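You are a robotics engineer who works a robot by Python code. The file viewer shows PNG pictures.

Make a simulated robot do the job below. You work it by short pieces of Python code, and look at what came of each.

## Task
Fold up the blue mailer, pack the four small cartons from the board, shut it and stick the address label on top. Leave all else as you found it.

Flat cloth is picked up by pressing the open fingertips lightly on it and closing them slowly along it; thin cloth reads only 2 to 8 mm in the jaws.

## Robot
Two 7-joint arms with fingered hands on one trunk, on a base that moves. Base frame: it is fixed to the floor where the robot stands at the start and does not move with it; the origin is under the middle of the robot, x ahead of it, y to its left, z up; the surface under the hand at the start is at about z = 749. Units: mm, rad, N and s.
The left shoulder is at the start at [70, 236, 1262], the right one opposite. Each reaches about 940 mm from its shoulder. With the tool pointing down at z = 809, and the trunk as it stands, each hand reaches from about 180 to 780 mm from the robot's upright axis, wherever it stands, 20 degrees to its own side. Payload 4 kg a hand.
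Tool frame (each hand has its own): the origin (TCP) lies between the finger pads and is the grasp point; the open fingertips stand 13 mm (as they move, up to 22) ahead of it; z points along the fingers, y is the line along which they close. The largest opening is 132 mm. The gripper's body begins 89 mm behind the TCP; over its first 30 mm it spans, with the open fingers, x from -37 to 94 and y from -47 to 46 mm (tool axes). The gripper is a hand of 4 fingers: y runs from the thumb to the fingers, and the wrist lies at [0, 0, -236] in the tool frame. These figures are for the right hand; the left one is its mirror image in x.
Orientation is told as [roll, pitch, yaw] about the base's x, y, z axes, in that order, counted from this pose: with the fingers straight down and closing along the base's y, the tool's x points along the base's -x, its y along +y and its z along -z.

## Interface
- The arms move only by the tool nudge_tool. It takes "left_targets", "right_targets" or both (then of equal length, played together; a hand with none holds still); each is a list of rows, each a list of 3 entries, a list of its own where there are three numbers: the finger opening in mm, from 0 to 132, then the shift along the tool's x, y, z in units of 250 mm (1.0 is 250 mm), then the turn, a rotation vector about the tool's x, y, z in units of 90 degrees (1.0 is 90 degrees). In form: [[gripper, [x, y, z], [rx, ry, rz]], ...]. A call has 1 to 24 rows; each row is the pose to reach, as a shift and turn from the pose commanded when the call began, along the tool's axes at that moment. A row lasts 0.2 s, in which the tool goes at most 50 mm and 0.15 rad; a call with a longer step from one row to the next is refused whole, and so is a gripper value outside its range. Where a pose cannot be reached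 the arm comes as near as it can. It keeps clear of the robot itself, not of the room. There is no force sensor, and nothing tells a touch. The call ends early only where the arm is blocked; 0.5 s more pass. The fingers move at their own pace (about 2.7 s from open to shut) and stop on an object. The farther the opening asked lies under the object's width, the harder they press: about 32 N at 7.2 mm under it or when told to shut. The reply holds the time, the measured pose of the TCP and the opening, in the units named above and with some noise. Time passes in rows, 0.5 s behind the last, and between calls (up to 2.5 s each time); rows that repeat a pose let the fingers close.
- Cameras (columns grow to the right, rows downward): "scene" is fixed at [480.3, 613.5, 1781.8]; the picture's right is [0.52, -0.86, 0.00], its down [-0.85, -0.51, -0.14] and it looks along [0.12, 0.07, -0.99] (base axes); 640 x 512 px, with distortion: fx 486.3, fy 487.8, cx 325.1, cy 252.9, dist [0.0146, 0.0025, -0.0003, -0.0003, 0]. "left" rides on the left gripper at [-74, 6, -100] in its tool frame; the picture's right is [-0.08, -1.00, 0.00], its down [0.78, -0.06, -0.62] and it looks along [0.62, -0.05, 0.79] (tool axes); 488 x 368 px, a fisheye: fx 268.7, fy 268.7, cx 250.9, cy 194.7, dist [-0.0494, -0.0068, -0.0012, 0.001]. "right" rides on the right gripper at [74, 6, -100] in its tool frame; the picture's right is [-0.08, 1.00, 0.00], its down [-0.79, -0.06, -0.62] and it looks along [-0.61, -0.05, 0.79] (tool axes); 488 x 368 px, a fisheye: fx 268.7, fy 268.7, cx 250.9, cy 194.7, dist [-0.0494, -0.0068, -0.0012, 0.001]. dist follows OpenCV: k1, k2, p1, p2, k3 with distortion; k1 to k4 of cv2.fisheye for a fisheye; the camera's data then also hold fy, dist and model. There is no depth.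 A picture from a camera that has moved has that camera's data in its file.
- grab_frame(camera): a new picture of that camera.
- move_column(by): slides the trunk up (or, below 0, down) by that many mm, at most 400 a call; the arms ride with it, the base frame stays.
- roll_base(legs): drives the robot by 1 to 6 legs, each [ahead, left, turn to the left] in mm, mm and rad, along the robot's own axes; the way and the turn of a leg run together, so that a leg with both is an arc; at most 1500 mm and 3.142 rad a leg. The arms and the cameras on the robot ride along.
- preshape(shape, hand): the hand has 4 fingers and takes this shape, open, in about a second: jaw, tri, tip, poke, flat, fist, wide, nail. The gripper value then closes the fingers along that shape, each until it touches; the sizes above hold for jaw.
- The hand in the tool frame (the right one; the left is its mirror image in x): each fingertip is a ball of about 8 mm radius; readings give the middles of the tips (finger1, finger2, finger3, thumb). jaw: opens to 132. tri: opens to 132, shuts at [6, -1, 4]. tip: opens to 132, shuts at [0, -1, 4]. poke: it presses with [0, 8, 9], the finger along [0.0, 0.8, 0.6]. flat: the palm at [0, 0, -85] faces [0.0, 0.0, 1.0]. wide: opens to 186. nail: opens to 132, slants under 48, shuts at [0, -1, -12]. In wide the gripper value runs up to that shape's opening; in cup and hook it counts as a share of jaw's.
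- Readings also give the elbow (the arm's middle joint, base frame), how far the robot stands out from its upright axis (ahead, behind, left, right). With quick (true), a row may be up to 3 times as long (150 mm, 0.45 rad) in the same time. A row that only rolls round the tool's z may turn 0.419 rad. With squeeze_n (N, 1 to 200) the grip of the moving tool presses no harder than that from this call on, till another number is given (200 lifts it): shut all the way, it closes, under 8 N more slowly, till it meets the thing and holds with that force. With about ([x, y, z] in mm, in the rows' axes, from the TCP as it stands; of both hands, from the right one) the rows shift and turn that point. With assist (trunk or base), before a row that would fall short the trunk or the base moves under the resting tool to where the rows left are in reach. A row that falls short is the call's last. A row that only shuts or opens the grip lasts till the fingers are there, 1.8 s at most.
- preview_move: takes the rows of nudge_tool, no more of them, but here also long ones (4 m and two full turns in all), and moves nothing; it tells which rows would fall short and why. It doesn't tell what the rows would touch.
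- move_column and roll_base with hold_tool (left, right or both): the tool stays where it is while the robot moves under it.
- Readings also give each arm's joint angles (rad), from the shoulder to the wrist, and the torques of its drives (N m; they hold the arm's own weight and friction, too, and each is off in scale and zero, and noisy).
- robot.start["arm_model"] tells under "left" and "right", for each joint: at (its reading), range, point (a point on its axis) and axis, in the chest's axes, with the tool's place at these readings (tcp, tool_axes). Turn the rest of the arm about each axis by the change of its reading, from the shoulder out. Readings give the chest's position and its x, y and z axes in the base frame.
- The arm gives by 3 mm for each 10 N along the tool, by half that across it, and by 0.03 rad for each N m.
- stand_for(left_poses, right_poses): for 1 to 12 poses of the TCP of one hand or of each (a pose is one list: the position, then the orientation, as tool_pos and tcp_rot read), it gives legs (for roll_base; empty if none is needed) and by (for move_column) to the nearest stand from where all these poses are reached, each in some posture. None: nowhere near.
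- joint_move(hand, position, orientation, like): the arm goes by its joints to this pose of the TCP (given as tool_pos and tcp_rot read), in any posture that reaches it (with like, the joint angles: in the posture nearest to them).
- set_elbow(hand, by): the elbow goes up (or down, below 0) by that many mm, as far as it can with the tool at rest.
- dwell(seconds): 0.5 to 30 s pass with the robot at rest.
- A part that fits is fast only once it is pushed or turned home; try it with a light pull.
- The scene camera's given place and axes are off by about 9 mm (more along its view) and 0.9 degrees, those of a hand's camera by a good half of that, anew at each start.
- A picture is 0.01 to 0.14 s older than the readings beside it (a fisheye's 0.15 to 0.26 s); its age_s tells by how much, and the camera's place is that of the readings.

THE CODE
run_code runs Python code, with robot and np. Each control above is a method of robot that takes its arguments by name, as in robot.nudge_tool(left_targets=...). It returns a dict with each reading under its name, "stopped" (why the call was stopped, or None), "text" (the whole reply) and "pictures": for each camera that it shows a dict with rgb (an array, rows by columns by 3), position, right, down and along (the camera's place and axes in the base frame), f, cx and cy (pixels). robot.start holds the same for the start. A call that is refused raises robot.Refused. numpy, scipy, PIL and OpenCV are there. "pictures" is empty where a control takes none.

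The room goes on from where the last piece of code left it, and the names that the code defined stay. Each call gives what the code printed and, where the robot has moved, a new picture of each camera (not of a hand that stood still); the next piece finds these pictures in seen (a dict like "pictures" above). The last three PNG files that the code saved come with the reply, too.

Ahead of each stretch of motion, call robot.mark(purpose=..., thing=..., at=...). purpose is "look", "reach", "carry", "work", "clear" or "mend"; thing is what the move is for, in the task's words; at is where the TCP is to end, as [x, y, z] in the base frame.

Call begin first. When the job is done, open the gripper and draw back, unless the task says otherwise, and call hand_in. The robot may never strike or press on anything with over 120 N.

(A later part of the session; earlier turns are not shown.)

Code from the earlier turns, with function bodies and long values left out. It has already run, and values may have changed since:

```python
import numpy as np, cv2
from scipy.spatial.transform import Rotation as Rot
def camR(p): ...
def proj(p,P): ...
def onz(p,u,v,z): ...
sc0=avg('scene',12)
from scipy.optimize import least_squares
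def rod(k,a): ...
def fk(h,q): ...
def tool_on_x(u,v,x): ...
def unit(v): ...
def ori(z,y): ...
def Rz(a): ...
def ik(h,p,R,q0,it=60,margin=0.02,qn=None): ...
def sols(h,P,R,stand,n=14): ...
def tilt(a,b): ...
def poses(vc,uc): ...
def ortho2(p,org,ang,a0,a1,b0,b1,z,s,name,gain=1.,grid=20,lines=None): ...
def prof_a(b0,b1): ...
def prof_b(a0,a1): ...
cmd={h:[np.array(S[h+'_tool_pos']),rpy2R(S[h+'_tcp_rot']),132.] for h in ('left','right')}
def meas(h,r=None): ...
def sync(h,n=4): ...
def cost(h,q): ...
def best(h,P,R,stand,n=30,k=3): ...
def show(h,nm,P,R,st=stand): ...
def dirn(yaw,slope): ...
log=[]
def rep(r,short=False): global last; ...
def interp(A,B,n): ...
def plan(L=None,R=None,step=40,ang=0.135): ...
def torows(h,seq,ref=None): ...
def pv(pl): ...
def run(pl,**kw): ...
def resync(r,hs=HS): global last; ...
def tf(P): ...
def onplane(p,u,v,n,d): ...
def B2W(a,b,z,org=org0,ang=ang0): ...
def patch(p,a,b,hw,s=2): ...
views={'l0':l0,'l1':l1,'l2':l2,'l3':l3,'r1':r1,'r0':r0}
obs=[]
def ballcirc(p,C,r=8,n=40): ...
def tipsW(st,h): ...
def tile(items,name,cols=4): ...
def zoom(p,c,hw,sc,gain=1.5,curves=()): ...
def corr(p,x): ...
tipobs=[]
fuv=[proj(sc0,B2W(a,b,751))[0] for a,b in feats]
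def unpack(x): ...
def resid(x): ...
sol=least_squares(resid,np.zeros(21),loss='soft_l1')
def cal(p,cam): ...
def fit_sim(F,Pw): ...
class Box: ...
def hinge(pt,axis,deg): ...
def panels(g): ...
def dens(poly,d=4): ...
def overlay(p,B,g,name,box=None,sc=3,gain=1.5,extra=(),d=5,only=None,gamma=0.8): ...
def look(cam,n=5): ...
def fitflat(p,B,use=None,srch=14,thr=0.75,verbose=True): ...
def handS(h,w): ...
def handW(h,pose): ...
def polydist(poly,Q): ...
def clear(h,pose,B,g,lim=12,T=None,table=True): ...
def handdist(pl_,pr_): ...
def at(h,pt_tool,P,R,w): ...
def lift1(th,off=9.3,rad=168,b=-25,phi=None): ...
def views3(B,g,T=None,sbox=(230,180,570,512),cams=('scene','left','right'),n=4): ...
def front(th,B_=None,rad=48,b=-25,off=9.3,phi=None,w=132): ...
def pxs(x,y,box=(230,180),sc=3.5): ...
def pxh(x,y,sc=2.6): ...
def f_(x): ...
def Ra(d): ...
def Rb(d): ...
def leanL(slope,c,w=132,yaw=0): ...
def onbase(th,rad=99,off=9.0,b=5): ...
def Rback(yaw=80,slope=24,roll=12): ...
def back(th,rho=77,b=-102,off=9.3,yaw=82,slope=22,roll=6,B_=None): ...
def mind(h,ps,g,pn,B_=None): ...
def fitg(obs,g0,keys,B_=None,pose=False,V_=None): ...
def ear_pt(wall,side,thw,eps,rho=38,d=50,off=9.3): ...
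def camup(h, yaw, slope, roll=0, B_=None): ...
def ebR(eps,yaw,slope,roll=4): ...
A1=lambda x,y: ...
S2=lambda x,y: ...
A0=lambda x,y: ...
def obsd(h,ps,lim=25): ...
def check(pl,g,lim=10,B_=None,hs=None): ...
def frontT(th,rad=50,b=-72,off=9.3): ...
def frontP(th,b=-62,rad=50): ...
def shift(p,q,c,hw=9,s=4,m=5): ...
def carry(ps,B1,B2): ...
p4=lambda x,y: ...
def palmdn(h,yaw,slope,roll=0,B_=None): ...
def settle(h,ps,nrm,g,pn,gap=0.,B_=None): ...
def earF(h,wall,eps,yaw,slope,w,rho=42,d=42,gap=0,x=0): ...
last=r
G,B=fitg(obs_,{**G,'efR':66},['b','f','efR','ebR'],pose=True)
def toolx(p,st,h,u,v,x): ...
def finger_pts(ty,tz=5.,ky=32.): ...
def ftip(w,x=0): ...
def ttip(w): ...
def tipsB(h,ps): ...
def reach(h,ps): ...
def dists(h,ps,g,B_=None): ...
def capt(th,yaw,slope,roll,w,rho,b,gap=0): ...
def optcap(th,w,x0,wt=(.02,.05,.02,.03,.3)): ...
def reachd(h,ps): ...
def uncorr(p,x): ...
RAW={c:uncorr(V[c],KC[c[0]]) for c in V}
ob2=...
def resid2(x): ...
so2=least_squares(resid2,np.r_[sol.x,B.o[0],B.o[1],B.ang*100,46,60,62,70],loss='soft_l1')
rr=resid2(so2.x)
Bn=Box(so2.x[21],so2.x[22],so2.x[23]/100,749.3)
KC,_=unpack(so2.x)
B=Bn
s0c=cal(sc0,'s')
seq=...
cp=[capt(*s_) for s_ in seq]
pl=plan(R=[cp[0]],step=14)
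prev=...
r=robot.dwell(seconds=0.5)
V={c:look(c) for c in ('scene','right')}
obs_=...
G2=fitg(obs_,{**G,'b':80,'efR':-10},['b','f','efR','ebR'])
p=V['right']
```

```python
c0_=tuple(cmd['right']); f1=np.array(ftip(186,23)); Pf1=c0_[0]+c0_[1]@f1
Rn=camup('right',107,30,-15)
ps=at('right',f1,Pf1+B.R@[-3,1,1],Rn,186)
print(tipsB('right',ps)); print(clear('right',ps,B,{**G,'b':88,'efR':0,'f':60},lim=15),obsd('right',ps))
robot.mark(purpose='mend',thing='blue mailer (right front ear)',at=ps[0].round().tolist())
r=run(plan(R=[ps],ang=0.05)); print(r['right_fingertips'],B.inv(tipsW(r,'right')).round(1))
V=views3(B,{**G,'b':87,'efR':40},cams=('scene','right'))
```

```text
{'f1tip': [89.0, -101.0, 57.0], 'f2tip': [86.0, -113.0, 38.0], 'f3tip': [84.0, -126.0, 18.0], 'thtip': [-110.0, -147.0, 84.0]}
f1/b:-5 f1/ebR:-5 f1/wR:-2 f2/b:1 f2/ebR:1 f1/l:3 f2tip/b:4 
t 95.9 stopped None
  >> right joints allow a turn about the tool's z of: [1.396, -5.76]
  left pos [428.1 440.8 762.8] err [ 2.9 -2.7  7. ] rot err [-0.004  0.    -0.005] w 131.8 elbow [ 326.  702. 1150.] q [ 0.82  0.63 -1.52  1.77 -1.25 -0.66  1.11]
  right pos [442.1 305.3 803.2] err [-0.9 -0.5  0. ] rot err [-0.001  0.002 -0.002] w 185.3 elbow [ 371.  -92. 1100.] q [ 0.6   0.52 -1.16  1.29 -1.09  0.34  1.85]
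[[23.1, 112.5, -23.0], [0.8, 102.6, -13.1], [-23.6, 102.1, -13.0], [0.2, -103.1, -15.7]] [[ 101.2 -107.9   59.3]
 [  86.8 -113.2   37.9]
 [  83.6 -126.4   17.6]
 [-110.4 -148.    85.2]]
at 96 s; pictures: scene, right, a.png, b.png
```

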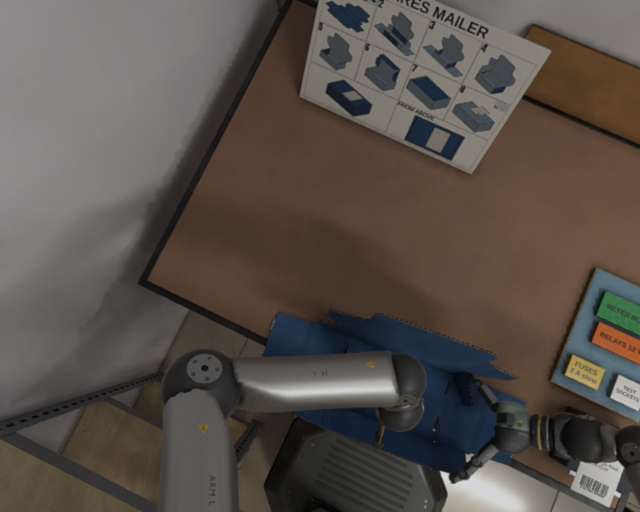

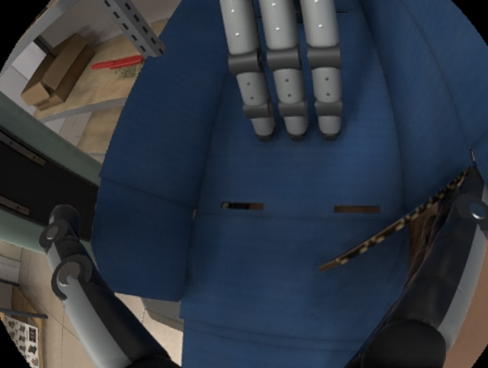

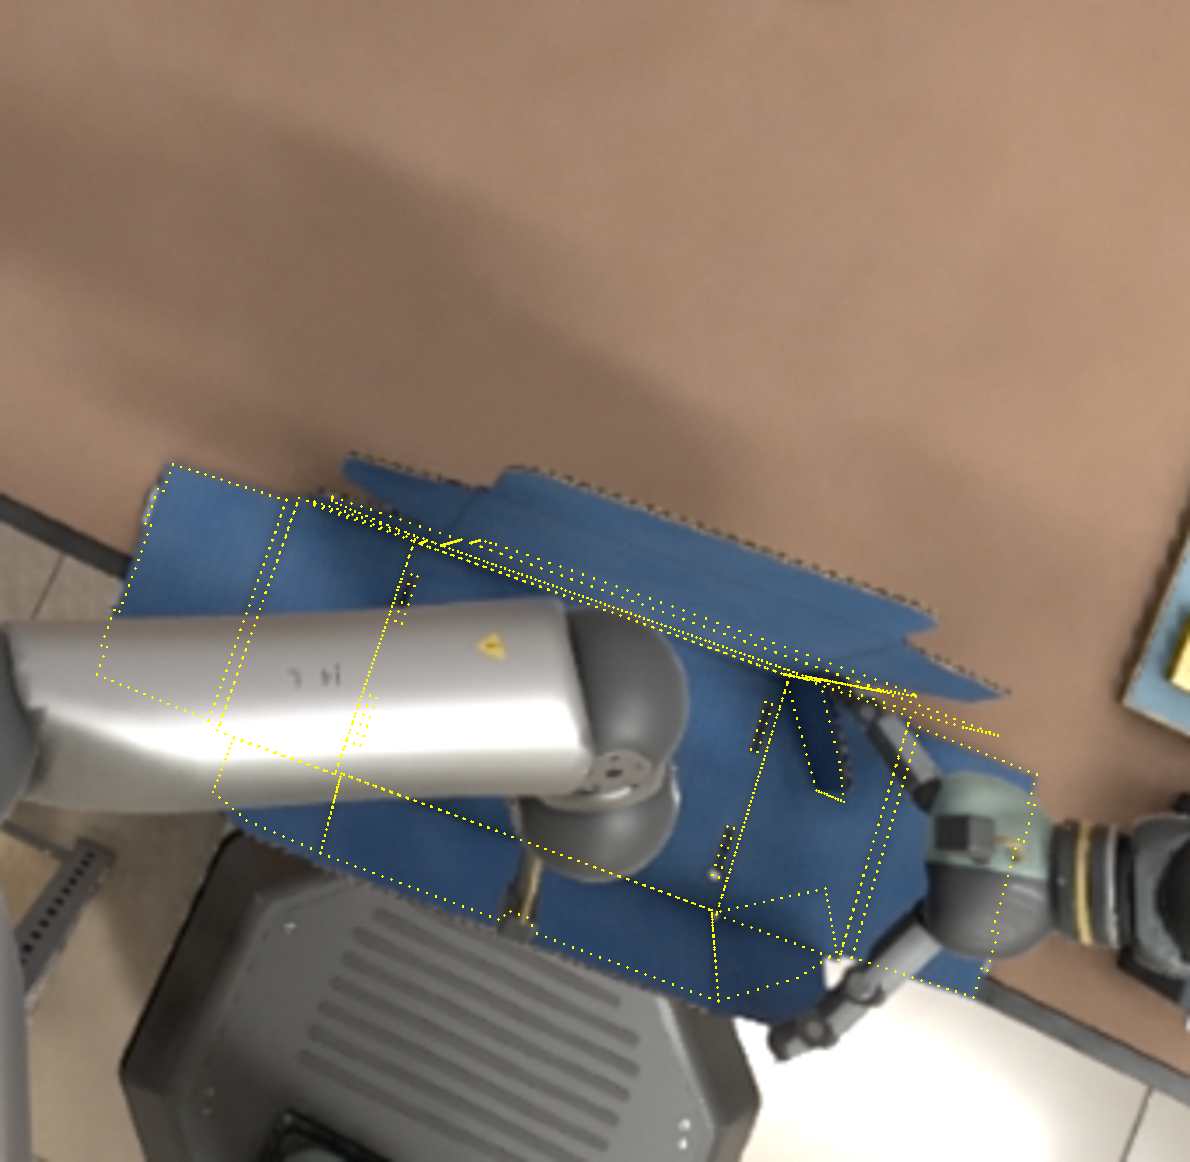

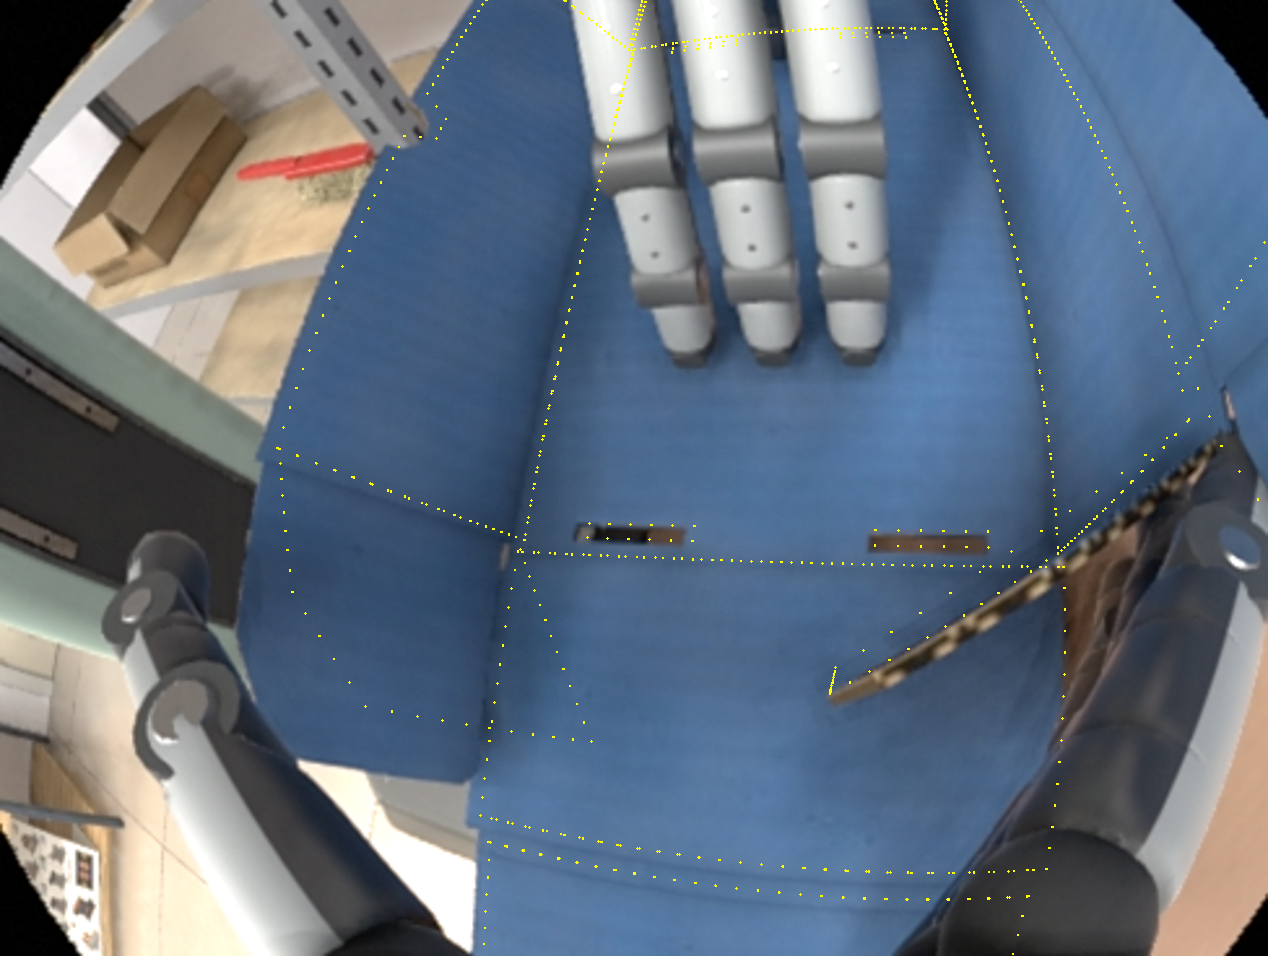

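```python
obs_=[('scene','wR',5,pxs(1010,691)),('scene','wL',5,pxs(351,455)),('right','efR',1,pxh(470,782)),('right','efR',3,pxh(238,632)),('right','f',7,pxh(258,456)),('right','ebR',1,pxh(835,700))]
G2=fitg(obs_,{**G,'b':80,'efR':15},['b','f','efR','ebR'])
print(clear('right',(*meas('right'),186),B,G2,lim=25))
def f1pose(a,b,z,yaw,slope,roll,w): return at('right',ftip(w,23),B.p(a,b,z),camup('right',yaw,slope,roll),w)
for q in [(90,-99,57,116,30,-15,186),(90,-99,57,118,30,-9,186),(90,-99,57,118,30,-2,186),(90,-99,57,114,30,-2,186),(90,-99,57,110,30,-2,186)]:
    ps=f1pose(*q); n,D=dists('right',ps,G2); tm=np.char.startswith(n,'th')
    print(q,tipsB('right',ps)['thtip'],'th-ear',D['efR'][tm].min().round(),'obs',D['obs'].min().round(),'table',D['table'].min().round(),reach('right',ps))
```

```text
{'b': 80.1, 'ebR': 56.5, 'f': 53.5, 'efR': -2.4} res [-0.4 -0.1 -1.1 -0.1  0.7 -2.1  2.6  2.9  4.1  1.5  1.2 -0.7]
f1/ebR:-10 f1/b:-9 f2/ebR:-4 f2/b:-4 f1tip/b:-3 f2tip/b:-2 f2tip/ebR:-2
(90, -99, 57, 116, 30, -15, 186) [-99.0, -175.0, 84.0] th-ear 26.0 obs 50.0 table 11.0 (597, 0.0, array([ 0.75,  0.41, -1.29,  1.06, -1.23,  0.46,  1.68]))
(90, -99, 57, 118, 30, -9, 186) [-93.0, -192.0, 65.0] th-ear 17.0 obs 40.0 table 10.0 (613, 0.0, array([ 0.8 ,  0.36, -1.37,  0.94, -1.25,  0.54,  1.5 ]))
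(90, -99, 57, 118, 30, -2, 186) [-87.0, -203.0, 44.0] th-ear 17.0 obs 28.0 table 9.0 (624, 0.0002, array([ 0.83,  0.33, -1.44,  0.85, -1.23,  0.6 ,  1.34]))
(90, -99, 57, 114, 30, -2, 186) [-93.0, -190.0, 44.0] th-ear 4.0 obs 27.0 table 9.0 (609, 0.0, array([ 0.76,  0.4 , -1.35,  0.98, -1.17,  0.52,  1.43]))
(90, -99, 57, 110, 30, -2, 186) [-99.0, -177.0, 44.0] th-ear -4.0 obs 27.0 table 9.0 (594, 0.0002, array([ 0.69,  0.45, -1.29,  1.09, -1.1 ,  0.46,  1.52]))
at 96 s; pictures: none, as the robot has not moved
```

```python
G.update(b=48,f=53.5,efR=0,ebR=57)
k1=capt(68,105,26,-26,130,60,-100,0); k2=capt(52,98,22,-40,104,66,-100,2)
ex=(k2[0]-k2[1][:,2]*60+B.R@[3,0,-12],k2[1],104)
pl={'right':interp(tuple(cmd['right']),k1,9)+[k1]*2+interp(k1,k2,6)+[k2]+interp(k2,ex,3)}
pl['right']=[(p,R,130 if i<9 else 104) for i,(p,R,w) in enumerate(pl['right'])]
for ps in (k1,k2,ex): print(tipsB('right',ps),clear('right',ps,B,G,lim=6) if ps is ex else '')
robot.mark(purpose='mend',thing='blue mailer (back wall)',at=ex[0].round().tolist())
r=run({'right':pl['right'][:11]}); print(r['right_fingertips'])
r=run({'right':pl['right'][11:]}); print(r['right_fingertips'])
V=views3(B,G,cams=('scene','right'))
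```

```text
{'f1tip': [105.0, -100.0, 52.0], 'f2tip': [98.0, -111.0, 34.0], 'f3tip': [91.0, -123.0, 15.0], 'thtip': [-37.0, -120.0, 93.0]} 
{'f1tip': [122.0, -100.0, 45.0], 'f2tip': [109.0, -109.0, 29.0], 'f3tip': [95.0, -117.0, 12.0], 'thtip': [12.0, -93.0, 102.0]} 
{'f1tip': [133.0, -155.0, 55.0], 'f2tip': [119.0, -164.0, 39.0], 'f3tip': [106.0, -172.0, 23.0], 'thtip': [23.0, -149.0, 112.0]} 
t 101.5 stopped None
  >> right joints allow a turn about the tool's z of: [1.222, -6.109]
  left pos [428.3 440.9 762.8] err [ 3.1 -2.6  7. ] rot err [-0.004 -0.002 -0.005] w 131.5 elbow [ 324.  703. 1148.] q [ 0.82  0.63 -1.52  1.77 -1.25 -0.66  1.11]
  right pos [488.1 313.6 814. ] err [-0.6 -0.9  0.2] rot err [ 0.001 -0.002  0.002] w 104.7 elbow [ 395.  -62. 1104.] q [ 0.67  0.42 -1.13  1.06 -1.16  0.46  1.94]
[[22.9, 60.2, 4.2], [0.5, 61.1, 5.1], [-22.9, 61.2, 5.3], [0.0, -61.7, 3.7]]
t 104.5 stopped None
  >> right joints allow a turn about the tool's z of: [1.047, -6.283]
  left pos [428.4 440.7 762.8] err [ 3.2 -2.8  7. ] rot err [-0.003 -0.002 -0.005] w 131.6 elbow [ 324.  703. 1148.] q [ 0.82  0.63 -1.52  1.77 -1.25 -0.66  1.11]
  right pos [536.  281.3 826.4] err [-0.4 -0.7  0.4] rot err [ 0.002 -0.004  0.   ] w 103.8 elbow [ 397.  -64. 1109.] q [ 0.68  0.44 -1.03  0.92 -1.22  0.55  2.12]
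[[22.9, 60.2, 4.2], [-0.5, 60.1, 4.4], [-22.9, 61.2, 5.3], [0.0, -61.7, 3.7]]
at 104 s; pictures: scene, right, a.png, b.png
```

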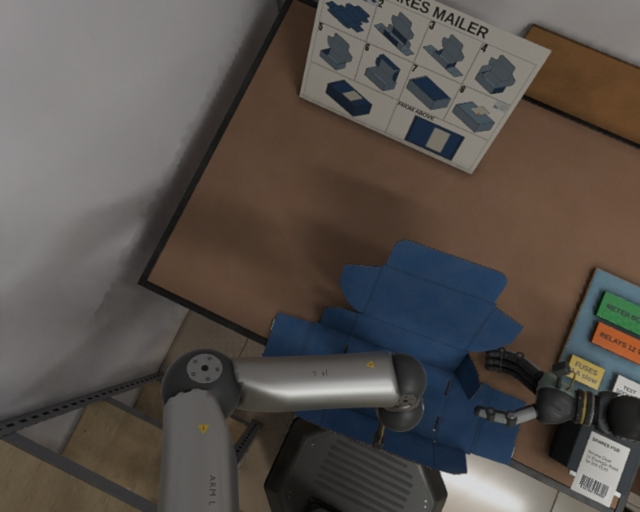

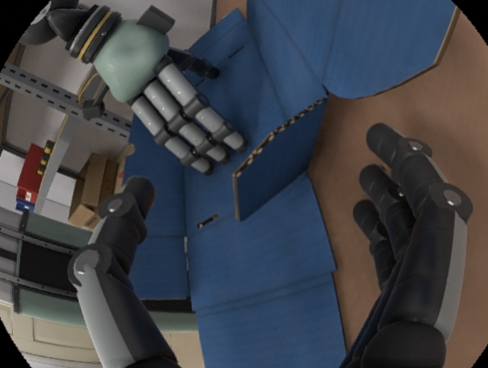

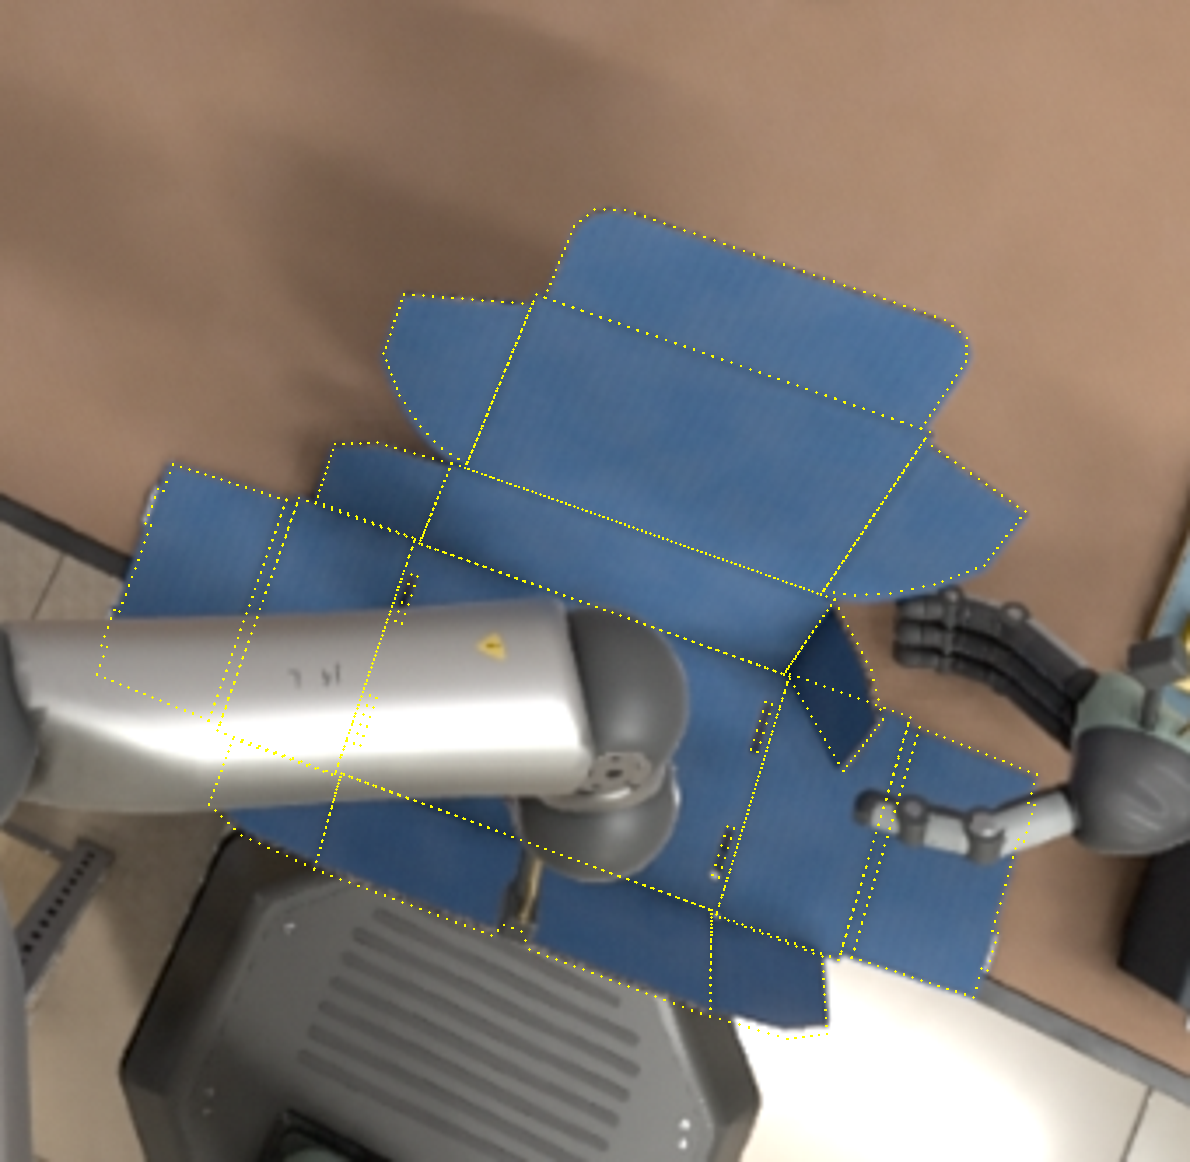

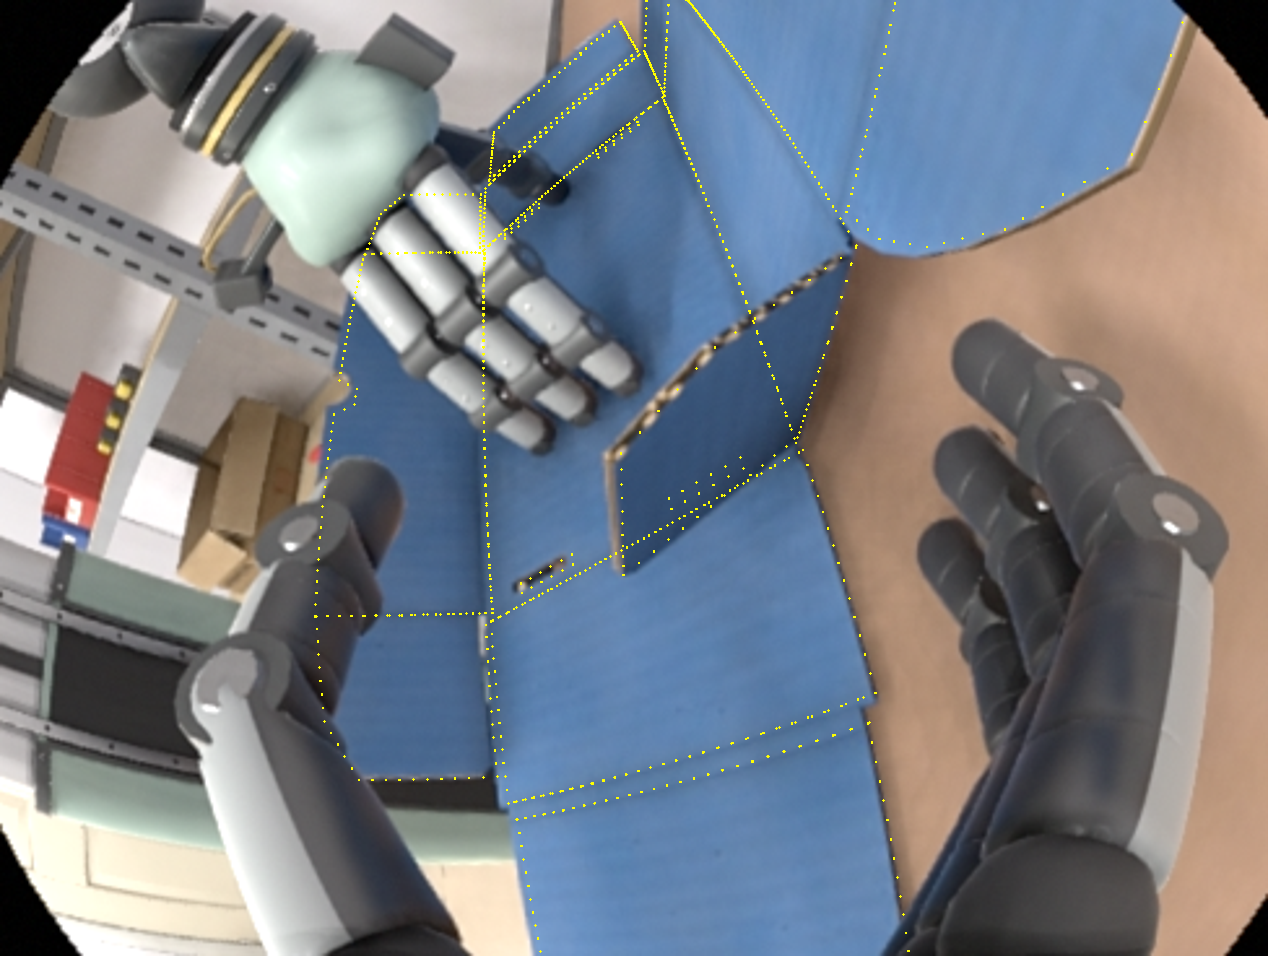

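```python
import inspect, time
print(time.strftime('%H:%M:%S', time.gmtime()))
names=[k for k,v in globals().items() if callable(v) and not k.startswith('_')]
print(names)
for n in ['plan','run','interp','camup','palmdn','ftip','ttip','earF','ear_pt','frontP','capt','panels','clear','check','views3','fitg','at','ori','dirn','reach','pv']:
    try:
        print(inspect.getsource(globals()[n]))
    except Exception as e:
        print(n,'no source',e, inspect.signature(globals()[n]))
print(G, cmd)
V=views3(B,G,['scene','left','right'])
```

```text
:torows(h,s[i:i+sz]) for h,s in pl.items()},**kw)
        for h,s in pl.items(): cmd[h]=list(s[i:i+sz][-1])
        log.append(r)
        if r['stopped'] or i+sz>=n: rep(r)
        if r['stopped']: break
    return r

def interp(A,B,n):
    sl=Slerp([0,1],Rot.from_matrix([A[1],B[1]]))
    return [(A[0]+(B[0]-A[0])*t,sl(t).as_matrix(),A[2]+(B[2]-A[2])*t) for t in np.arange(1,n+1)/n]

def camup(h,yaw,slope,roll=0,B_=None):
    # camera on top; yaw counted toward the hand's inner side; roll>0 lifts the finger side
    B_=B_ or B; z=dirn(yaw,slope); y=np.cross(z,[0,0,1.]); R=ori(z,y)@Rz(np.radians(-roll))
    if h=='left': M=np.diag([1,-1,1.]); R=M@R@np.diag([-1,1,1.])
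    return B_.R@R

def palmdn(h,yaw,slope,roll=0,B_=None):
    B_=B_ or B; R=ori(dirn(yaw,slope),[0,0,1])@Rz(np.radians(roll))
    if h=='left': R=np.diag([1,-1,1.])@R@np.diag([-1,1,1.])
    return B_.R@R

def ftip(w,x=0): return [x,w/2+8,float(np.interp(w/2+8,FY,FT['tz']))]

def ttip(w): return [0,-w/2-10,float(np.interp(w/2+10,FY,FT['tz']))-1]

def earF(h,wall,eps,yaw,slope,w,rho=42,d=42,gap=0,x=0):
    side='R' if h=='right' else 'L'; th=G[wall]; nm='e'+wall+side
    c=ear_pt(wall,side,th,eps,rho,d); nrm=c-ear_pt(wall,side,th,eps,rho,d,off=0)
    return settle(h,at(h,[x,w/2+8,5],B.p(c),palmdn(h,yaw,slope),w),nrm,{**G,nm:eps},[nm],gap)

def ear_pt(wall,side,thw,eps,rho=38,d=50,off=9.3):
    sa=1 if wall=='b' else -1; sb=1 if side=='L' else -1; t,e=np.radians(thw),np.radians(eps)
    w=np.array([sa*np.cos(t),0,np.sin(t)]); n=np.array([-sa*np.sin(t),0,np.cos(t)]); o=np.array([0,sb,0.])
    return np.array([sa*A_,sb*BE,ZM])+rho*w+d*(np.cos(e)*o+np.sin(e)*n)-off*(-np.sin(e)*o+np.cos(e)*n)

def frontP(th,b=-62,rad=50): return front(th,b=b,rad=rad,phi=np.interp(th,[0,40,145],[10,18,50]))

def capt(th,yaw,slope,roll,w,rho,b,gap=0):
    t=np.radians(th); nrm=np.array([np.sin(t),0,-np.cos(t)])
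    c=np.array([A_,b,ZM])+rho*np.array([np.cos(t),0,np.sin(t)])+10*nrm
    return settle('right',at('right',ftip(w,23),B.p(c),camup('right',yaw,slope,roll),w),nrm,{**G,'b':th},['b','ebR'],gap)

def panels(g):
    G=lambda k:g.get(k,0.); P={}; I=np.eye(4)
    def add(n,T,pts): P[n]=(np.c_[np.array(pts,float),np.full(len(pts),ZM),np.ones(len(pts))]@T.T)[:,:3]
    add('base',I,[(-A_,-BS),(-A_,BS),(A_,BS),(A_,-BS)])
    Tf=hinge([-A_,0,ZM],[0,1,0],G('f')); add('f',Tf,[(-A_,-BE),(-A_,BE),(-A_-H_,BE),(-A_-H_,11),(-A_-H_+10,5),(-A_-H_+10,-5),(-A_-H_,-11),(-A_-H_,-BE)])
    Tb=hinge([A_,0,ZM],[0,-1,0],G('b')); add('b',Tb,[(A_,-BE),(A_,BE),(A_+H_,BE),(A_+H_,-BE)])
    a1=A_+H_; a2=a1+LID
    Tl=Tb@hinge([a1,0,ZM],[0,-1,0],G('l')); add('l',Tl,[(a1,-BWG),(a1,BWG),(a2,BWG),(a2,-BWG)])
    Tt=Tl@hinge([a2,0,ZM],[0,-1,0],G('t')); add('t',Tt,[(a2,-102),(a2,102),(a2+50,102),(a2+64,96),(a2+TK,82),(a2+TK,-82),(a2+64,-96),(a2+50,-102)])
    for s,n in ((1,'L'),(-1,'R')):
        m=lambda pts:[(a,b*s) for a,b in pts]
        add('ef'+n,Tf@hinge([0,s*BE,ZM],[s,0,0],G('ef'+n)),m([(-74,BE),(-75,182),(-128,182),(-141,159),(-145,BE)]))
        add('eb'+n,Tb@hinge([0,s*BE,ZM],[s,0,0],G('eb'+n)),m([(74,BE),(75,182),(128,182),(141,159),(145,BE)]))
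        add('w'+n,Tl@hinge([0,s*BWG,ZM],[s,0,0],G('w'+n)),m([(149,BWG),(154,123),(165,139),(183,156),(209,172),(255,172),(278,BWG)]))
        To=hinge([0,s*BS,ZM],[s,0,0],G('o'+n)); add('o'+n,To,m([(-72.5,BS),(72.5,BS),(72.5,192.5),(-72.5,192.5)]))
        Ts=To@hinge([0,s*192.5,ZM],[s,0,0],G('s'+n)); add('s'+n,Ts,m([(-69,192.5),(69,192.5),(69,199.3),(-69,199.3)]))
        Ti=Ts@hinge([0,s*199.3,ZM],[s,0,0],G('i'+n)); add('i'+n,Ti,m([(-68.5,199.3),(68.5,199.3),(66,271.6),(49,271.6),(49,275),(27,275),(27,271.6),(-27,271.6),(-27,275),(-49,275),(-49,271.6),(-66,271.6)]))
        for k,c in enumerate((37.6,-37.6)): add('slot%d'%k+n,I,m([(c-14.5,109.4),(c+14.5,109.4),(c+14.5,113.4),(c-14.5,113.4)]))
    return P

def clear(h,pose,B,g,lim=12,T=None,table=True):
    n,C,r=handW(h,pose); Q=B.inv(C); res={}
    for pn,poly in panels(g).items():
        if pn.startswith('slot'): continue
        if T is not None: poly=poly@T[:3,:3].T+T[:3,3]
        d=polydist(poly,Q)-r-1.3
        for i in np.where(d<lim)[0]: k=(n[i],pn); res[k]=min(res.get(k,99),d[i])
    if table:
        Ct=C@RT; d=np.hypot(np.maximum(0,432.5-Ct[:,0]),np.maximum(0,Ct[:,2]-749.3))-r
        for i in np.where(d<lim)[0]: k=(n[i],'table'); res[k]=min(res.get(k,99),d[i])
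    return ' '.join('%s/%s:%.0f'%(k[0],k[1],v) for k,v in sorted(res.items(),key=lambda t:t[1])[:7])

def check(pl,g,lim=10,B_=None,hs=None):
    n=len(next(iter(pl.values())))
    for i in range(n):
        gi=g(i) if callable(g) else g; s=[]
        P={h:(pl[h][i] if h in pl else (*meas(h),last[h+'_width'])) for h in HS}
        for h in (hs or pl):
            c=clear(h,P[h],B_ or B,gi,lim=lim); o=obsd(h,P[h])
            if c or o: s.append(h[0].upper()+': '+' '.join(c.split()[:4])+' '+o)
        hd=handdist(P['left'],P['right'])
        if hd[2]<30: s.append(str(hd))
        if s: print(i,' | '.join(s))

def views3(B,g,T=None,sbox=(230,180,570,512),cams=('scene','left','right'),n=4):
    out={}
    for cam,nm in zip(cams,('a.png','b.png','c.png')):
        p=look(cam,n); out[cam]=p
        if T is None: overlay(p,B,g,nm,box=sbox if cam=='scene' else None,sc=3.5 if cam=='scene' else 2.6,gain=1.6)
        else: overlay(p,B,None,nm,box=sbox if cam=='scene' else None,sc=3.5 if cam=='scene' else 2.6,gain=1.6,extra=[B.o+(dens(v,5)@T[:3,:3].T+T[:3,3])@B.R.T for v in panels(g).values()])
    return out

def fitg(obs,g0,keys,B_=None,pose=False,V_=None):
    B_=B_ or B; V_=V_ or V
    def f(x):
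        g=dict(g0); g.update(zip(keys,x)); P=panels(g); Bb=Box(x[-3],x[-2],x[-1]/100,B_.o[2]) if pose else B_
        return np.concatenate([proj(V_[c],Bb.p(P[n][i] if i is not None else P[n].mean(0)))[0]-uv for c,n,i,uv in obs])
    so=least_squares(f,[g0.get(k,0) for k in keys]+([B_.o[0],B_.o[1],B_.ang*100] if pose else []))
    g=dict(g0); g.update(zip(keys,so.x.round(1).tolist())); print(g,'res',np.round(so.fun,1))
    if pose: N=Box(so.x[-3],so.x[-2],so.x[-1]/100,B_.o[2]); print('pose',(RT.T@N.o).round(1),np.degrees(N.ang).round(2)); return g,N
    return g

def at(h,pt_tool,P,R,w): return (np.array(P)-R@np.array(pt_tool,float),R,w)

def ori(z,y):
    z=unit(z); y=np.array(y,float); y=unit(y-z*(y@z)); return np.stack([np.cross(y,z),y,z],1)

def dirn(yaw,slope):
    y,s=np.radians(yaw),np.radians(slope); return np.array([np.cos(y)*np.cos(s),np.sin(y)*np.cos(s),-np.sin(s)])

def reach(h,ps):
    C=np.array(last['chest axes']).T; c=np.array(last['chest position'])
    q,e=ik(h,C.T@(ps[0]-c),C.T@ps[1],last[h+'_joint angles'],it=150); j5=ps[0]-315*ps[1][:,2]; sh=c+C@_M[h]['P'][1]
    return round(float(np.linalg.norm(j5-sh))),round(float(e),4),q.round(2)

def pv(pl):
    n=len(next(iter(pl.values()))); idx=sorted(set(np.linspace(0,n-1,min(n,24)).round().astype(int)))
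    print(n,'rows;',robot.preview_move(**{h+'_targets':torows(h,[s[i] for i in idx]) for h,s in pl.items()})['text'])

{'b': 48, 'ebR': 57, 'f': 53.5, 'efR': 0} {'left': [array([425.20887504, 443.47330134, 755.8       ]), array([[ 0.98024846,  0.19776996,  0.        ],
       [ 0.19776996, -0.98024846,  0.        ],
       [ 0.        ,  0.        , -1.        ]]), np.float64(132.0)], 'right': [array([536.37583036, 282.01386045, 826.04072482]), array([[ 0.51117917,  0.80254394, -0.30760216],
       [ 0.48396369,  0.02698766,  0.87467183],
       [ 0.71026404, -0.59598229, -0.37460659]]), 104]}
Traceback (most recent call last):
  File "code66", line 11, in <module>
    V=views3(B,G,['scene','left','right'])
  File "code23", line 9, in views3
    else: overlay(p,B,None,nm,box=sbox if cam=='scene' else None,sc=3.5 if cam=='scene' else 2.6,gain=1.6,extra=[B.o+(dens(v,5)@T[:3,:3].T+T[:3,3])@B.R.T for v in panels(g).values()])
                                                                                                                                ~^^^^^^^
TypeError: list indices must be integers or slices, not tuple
at 104 s; pictures: none, as the robot has not moved
```

```python
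V=views3(B,G)
```

```text
at 104 s; pictures: a.png, b.png, c.png
```

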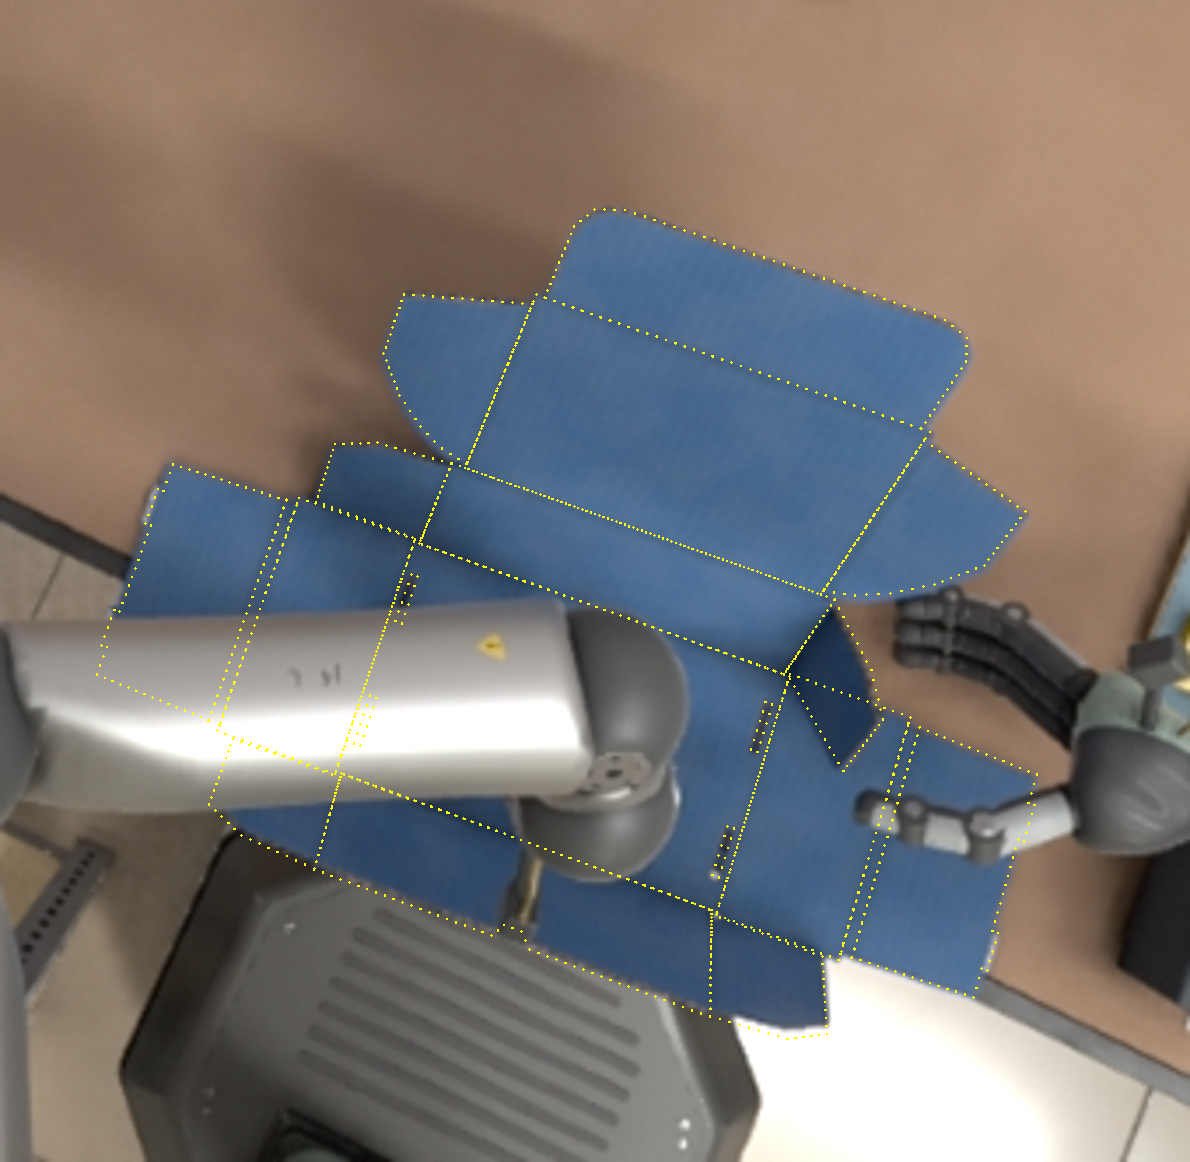

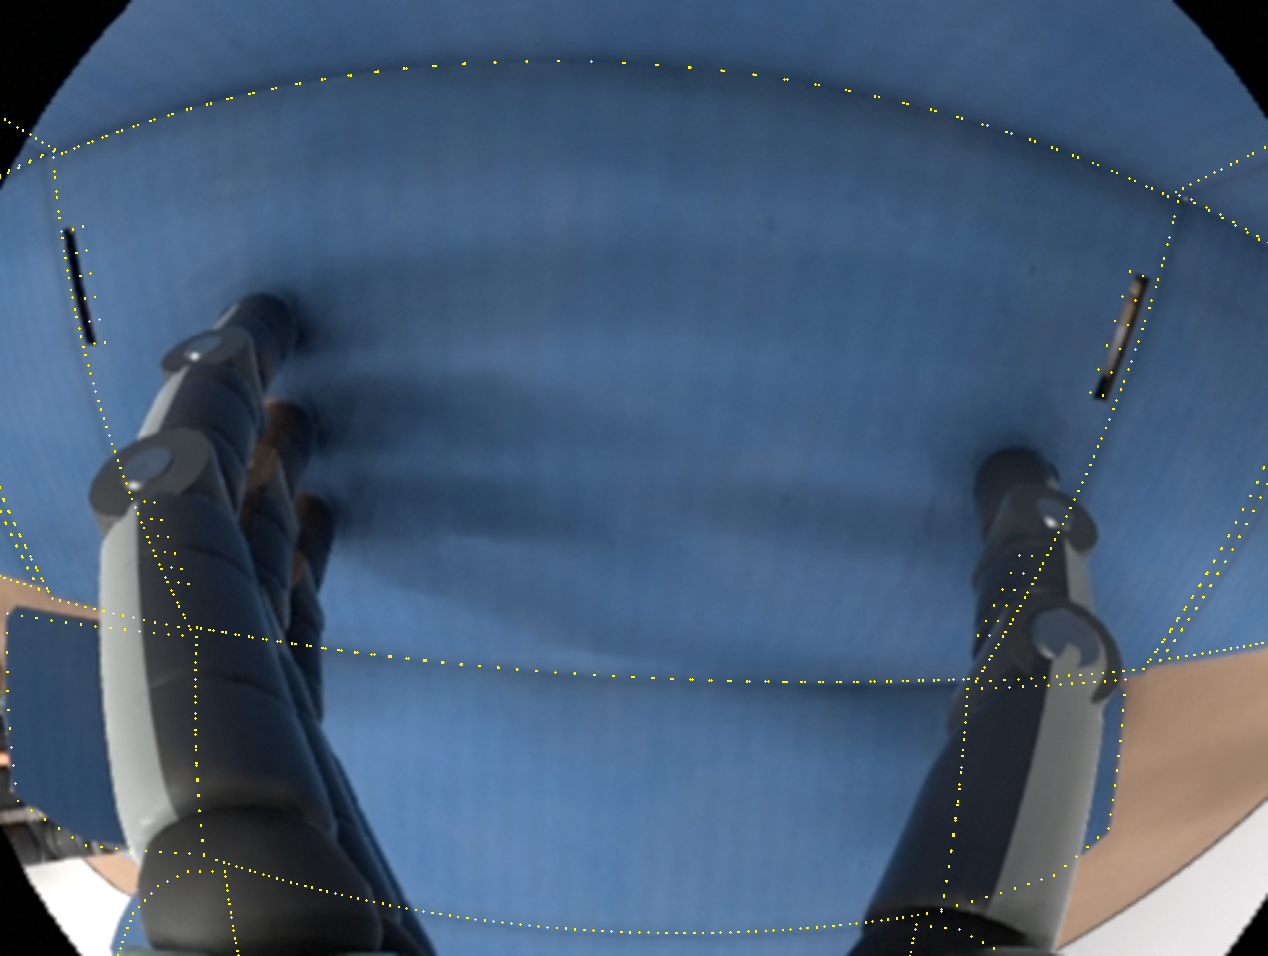

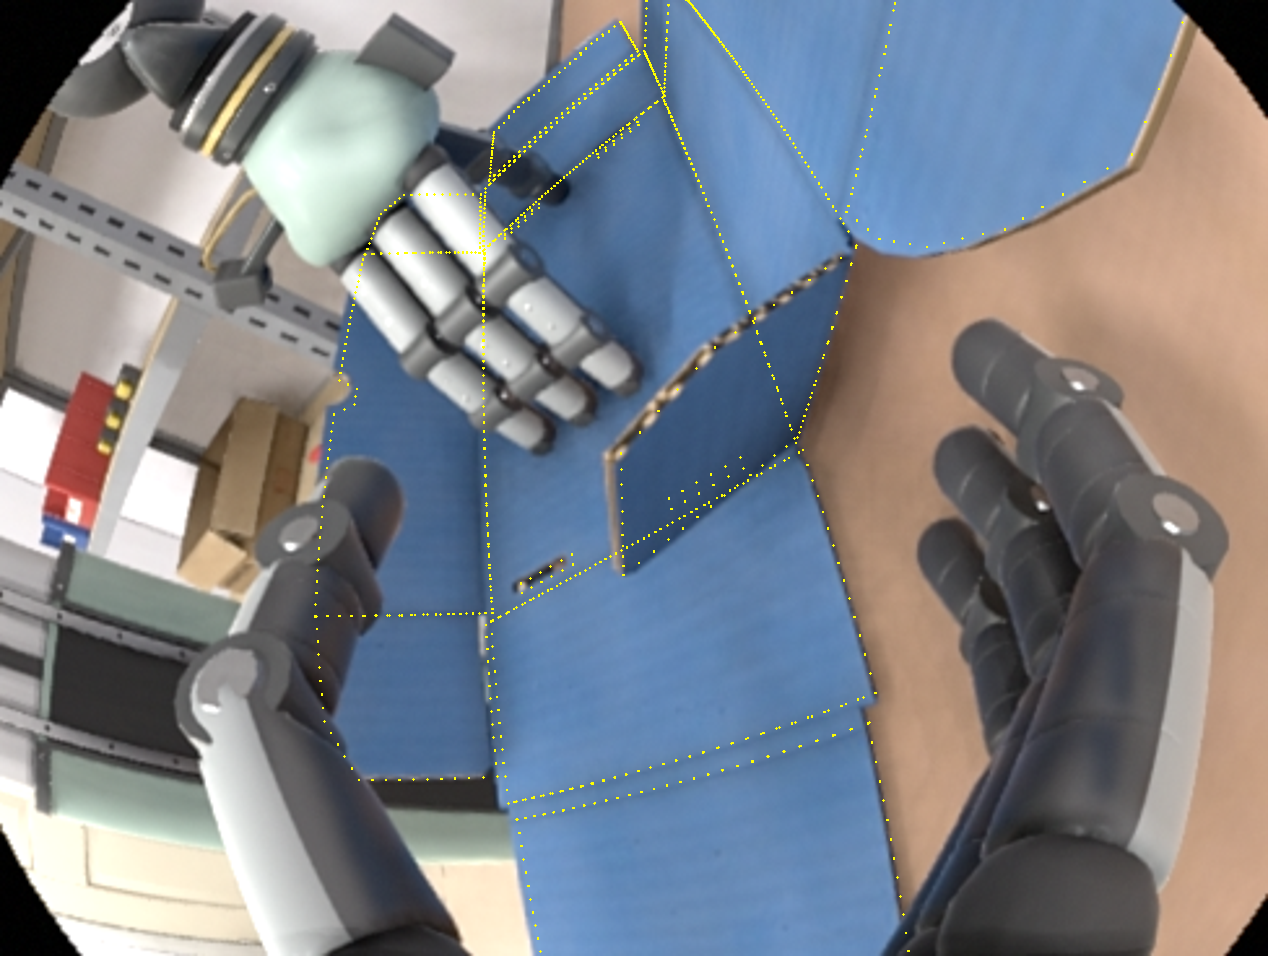

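```python
print(len(log))
for r in log[-8:]:
    try:
        T=tipsW(r,'right')
        p,R=meas('right',r)
        print(r['time_s'],'w',r['right_width'],'tcp',B.inv(p).round(), 'tips',B.inv(np.array(T)).round().tolist() if not isinstance(T,dict) else {k:B.inv(v).round().tolist() for k,v in T.items()})
    except Exception as e: print('err',e)
for w in (0,30,60,104,132,150,165,186):
    n,C,r_=handS('right',w)
    print(w,{a:c.round().tolist() for a,c in zip(n,C) if a.startswith(('f2','th'))})
print(last['text'])
```

```text
26
70.4 w 11.9 tcp [ -36. -121.   49.] tips [[-46.0, -98.0, 59.0], [-28.0, -113.0, 58.0], [-11.0, -128.0, 58.0], [-40.0, -125.0, 34.0]]
81.2 w 11.9 tcp [ -96. -168.  -28.] tips [[-105.0, -145.0, -16.0], [-89.0, -162.0, -16.0], [-74.0, -179.0, -18.0], [-97.0, -168.0, -44.0]]
83.6 w 11.8 tcp [ -86. -235.  127.] tips [[-84.0, -216.0, 145.0], [-73.0, -231.0, 134.0], [-62.0, -249.0, 122.0], [-96.0, -231.0, 115.0]]
88.2 w 86.6 tcp [  82. -167.   67.] tips [[135.0, -164.0, 48.0], [119.0, -171.0, 31.0], [104.0, -180.0, 16.0], [43.0, -154.0, 100.0]]
92.7 w 163.9 tcp [  -7. -128.   34.] tips [[78.0, -99.0, 52.0], [78.0, -110.0, 32.0], [81.0, -121.0, 13.0], [-94.0, -156.0, 41.0]]
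95.9 w 185.3 tcp [ -15. -119.   54.] tips [[101.0, -108.0, 59.0], [87.0, -113.0, 38.0], [84.0, -126.0, 18.0], [-110.0, -148.0, 85.0]]
101.5 w 104.7 tcp [  31. -120.   65.] tips [[93.0, -102.0, 58.0], [87.0, -112.0, 39.0], [79.0, -124.0, 20.0], [-26.0, -120.0, 87.0]]
104.5 w 103.8 tcp [  72. -161.   77.] tips [[133.0, -156.0, 56.0], [119.0, -165.0, 39.0], [106.0, -173.0, 23.0], [23.0, -150.0, 112.0]]
0 {'f2': [0.0, 12.0, 0.0], 'f2tip': [0.0, 8.0, 5.0], 'th': [0.0, -13.0, -0.0], 'thtip': [0.0, -10.0, 4.0]}
30 {'f2': [0.0, 26.0, -0.0], 'f2tip': [0.0, 23.0, 5.0], 'th': [0.0, -27.0, -1.0], 'thtip': [0.0, -25.0, 4.0]}
60 {'f2': [0.0, 41.0, -1.0], 'f2tip': [0.0, 38.0, 5.0], 'th': [0.0, -42.0, -1.0], 'thtip': [0.0, -40.0, 4.0]}
104 {'f2': [0.0, 60.0, -1.0], 'f2tip': [0.0, 60.0, 5.0], 'th': [0.0, -62.0, -2.0], 'thtip': [0.0, -62.0, 4.0]}
132 {'f2': [0.0, 73.0, -1.0], 'f2tip': [0.0, 74.0, 5.0], 'th': [0.0, -75.0, -3.0], 'thtip': [0.0, -76.0, 3.0]}
150 {'f2': [0.0, 81.0, -6.0], 'f2tip': [0.0, 83.0, -0.0], 'th': [0.0, -83.0, -8.0], 'thtip': [0.0, -85.0, -2.0]}
165 {'f2': [0.0, 88.0, -11.0], 'f2tip': [0.0, 90.0, -5.0], 'th': [0.0, -90.0, -13.0], 'thtip': [0.0, -92.0, -8.0]}
186 {'f2': [0.0, 97.0, -18.0], 'f2tip': [0.0, 101.0, -13.0], 'th': [0.0, -99.0, -18.0], 'thtip': [0.0, -103.0, -14.0]}
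time_s: 104.5
left_tool_pos: [428.4, 440.7, 762.8]
left_tcp_rot: [0.003, 0.001, -2.948]
left_width: 131.6
left_shape: jaw
left_fingertips: [[-23.7, 73.8, 5.3], [-0.6, 73.9, 5.7], [23.2, 74.7, 4.9], [0.5, -76.1, 3.5]]
left_joint angles: [0.824, 0.627, -1.522, 1.773, -1.251, -0.658, 1.112]
left_joint torques: [11.5, 2.41, 2.61, 0.0, 0.57, -0.23, 0.0]
left_elbow: [323.9, 702.8, 1148.1]
right_tool_pos: [536.0, 281.3, 826.4]
right_tcp_rot: [-1.008, 0.794, -2.382]
right_width: 103.8
right_shape: wide
right_fingertips: [[22.9, 60.2, 4.2], [-0.5, 60.1, 4.4], [-22.9, 61.2, 5.3], [0.0, -61.7, 3.7]]
right_joint angles: [0.675, 0.436, -1.028, 0.916, -1.223, 0.55, 2.117]
right_joint torques: [14.93, 3.43, 4.77, 6.23, -0.07, 0.72, 0.29]
right_elbow: [396.7, -64.3, 1109.3]
right joints allow a turn about the tool's z of: [1.047, -6.283]
trunk travel left (down, up): [-832.0, 108.0]
robot x, y, heading: [74.9, 265.5, 0.103]
stands out: [574.0, 288.0, 482.0, 439.0]
chest position: [79.6, 260.2, 1353.5]
chest axes: [[0.995, 0.1001, -0.0017], [-0.1001, 0.995, 0.0004], [0.0017, -0.0003, 1.0]]
at 104 s; pictures: none, as the robot has not moved
```

```python
def earR(eps,yaw,slope,roll,w=104,rho=45,d=42,gap=0,th=54):
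    c=ear_pt('f','R',th,eps,rho,d); nrm=c-ear_pt('f','R',th,eps,rho,d,off=0)
    return settle('right',at('right',ftip(w,23),B.p(c),camup('right',yaw,slope,roll),w),nrm,{**G,'f':th,'efR':eps},['efR'],gap)
def sh(ps,d,w=None): return (ps[0]+B.R@np.array(d,float),ps[1],ps[2] if w is None else w)
G={'b':48,'ebR':57,'f':54,'efR':0}
E=[(0,78,22,-35,12),(0,78,22,-35,0),(25,80,22,-35,0),(50,84,22,-37,0),(75,88,22,-40,0),(100,92,22,-40,0)]
PS=[earR(e,y,s,ro,gap=g) for e,y,s,ro,g in E]
for e,ps in zip(E,PS): print(e,B.inv(ps[0]).round(),tipsB('right',ps),clear('right',ps,B,{**G,'efR':e[0]},lim=12),obsd('right',ps),reach('right',ps)[:2],handdist(cmd['left'],ps))
W0=[sh(cmd['right'],(-25,-48,6)),(B.p(-140,-245,85),camup('right',84,22,-36),104),sh(PS[0],(-10,-42,2))]
pl=plan(R=W0+PS[:1])
check(pl,G,lim=14); pv(pl)
```

```text
(0, 78, 22, -35, 12) [-178. -143.   39.] {'f1tip': [-118.0, -157.0, 23.0], 'f2tip': [-132.0, -161.0, 6.0], 'f3tip': [-146.0, -165.0, -12.0], 'thtip': [-225.0, -115.0, 71.0]}   (467, 0.0) ('f1', 'f1tip', 122)
(0, 78, 22, -35, 0) [-169. -143.   46.] {'f1tip': [-108.0, -157.0, 30.0], 'f2tip': [-122.0, -161.0, 13.0], 'f3tip': [-137.0, -165.0, -5.0], 'thtip': [-215.0, -115.0, 78.0]} f1/efR:-0 f1tip/efR:4  (462, 0.0) ('f1', 'f1tip', 117)
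(25, 80, 22, -35, 0) [-151. -145.   59.] {'f1tip': [-90.0, -157.0, 43.0], 'f2tip': [-104.0, -161.0, 26.0], 'f3tip': [-118.0, -166.0, 8.0], 'thtip': [-198.0, -119.0, 91.0]} f1tip/efR:-0 f1/efR:1  (458, 0.0) ('f1', 'f1tip', 108)
(50, 84, 22, -37, 0) [-138. -140.   71.] {'f1tip': [-76.0, -149.0, 53.0], 'f2tip': [-91.0, -154.0, 36.0], 'f3tip': [-105.0, -160.0, 19.0], 'thtip': [-185.0, -118.0, 105.0]} f1tip/efR:0 f1/efR:3  (458, 0.0) ('f1', 'f1tip', 97)
(75, 88, 22, -40, 0) [-127. -129.   81.] {'f1tip': [-67.0, -135.0, 60.0], 'f2tip': [-82.0, -141.0, 44.0], 'f3tip': [-97.0, -147.0, 27.0], 'thtip': [-174.0, -109.0, 117.0]} f1tip/efR:0 f1/efR:5 f2tip/efR:12  (459, 0.0004) ('f1', 'f1tip', 82)
(100, 92, 22, -40, 0) [-124. -116.   84.] {'f1tip': [-63.0, -117.0, 63.0], 'f2tip': [-77.0, -124.0, 47.0], 'f3tip': [-92.0, -131.0, 30.0], 'thtip': [-172.0, -99.0, 120.0]} f1tip/efR:-0 f2tip/efR:3 f1/efR:5 f3tip/efR:7 f3tip/f:7 f2/efR:9  (465, 0.0001) ('f1', 'f1tip', 66)
1 R:  palm/disp:8
2 R:  palm/disp:1
3 R:  palm/disp:-2 palm/label:10
4 R:  palm/disp:11 palm/label:-0
5 R:  palm/label:25
11 R: f1/efR:12 
12 rows; every row is in reach
right fingertips at the last pose, as now bent (base frame): [[349.0, 247.0, 772.0], [336.0, 240.0, 754.0], [323.0, 233.0, 736.0], [237.0, 266.0, 819.0]]
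at 104 s; pictures: scene
```

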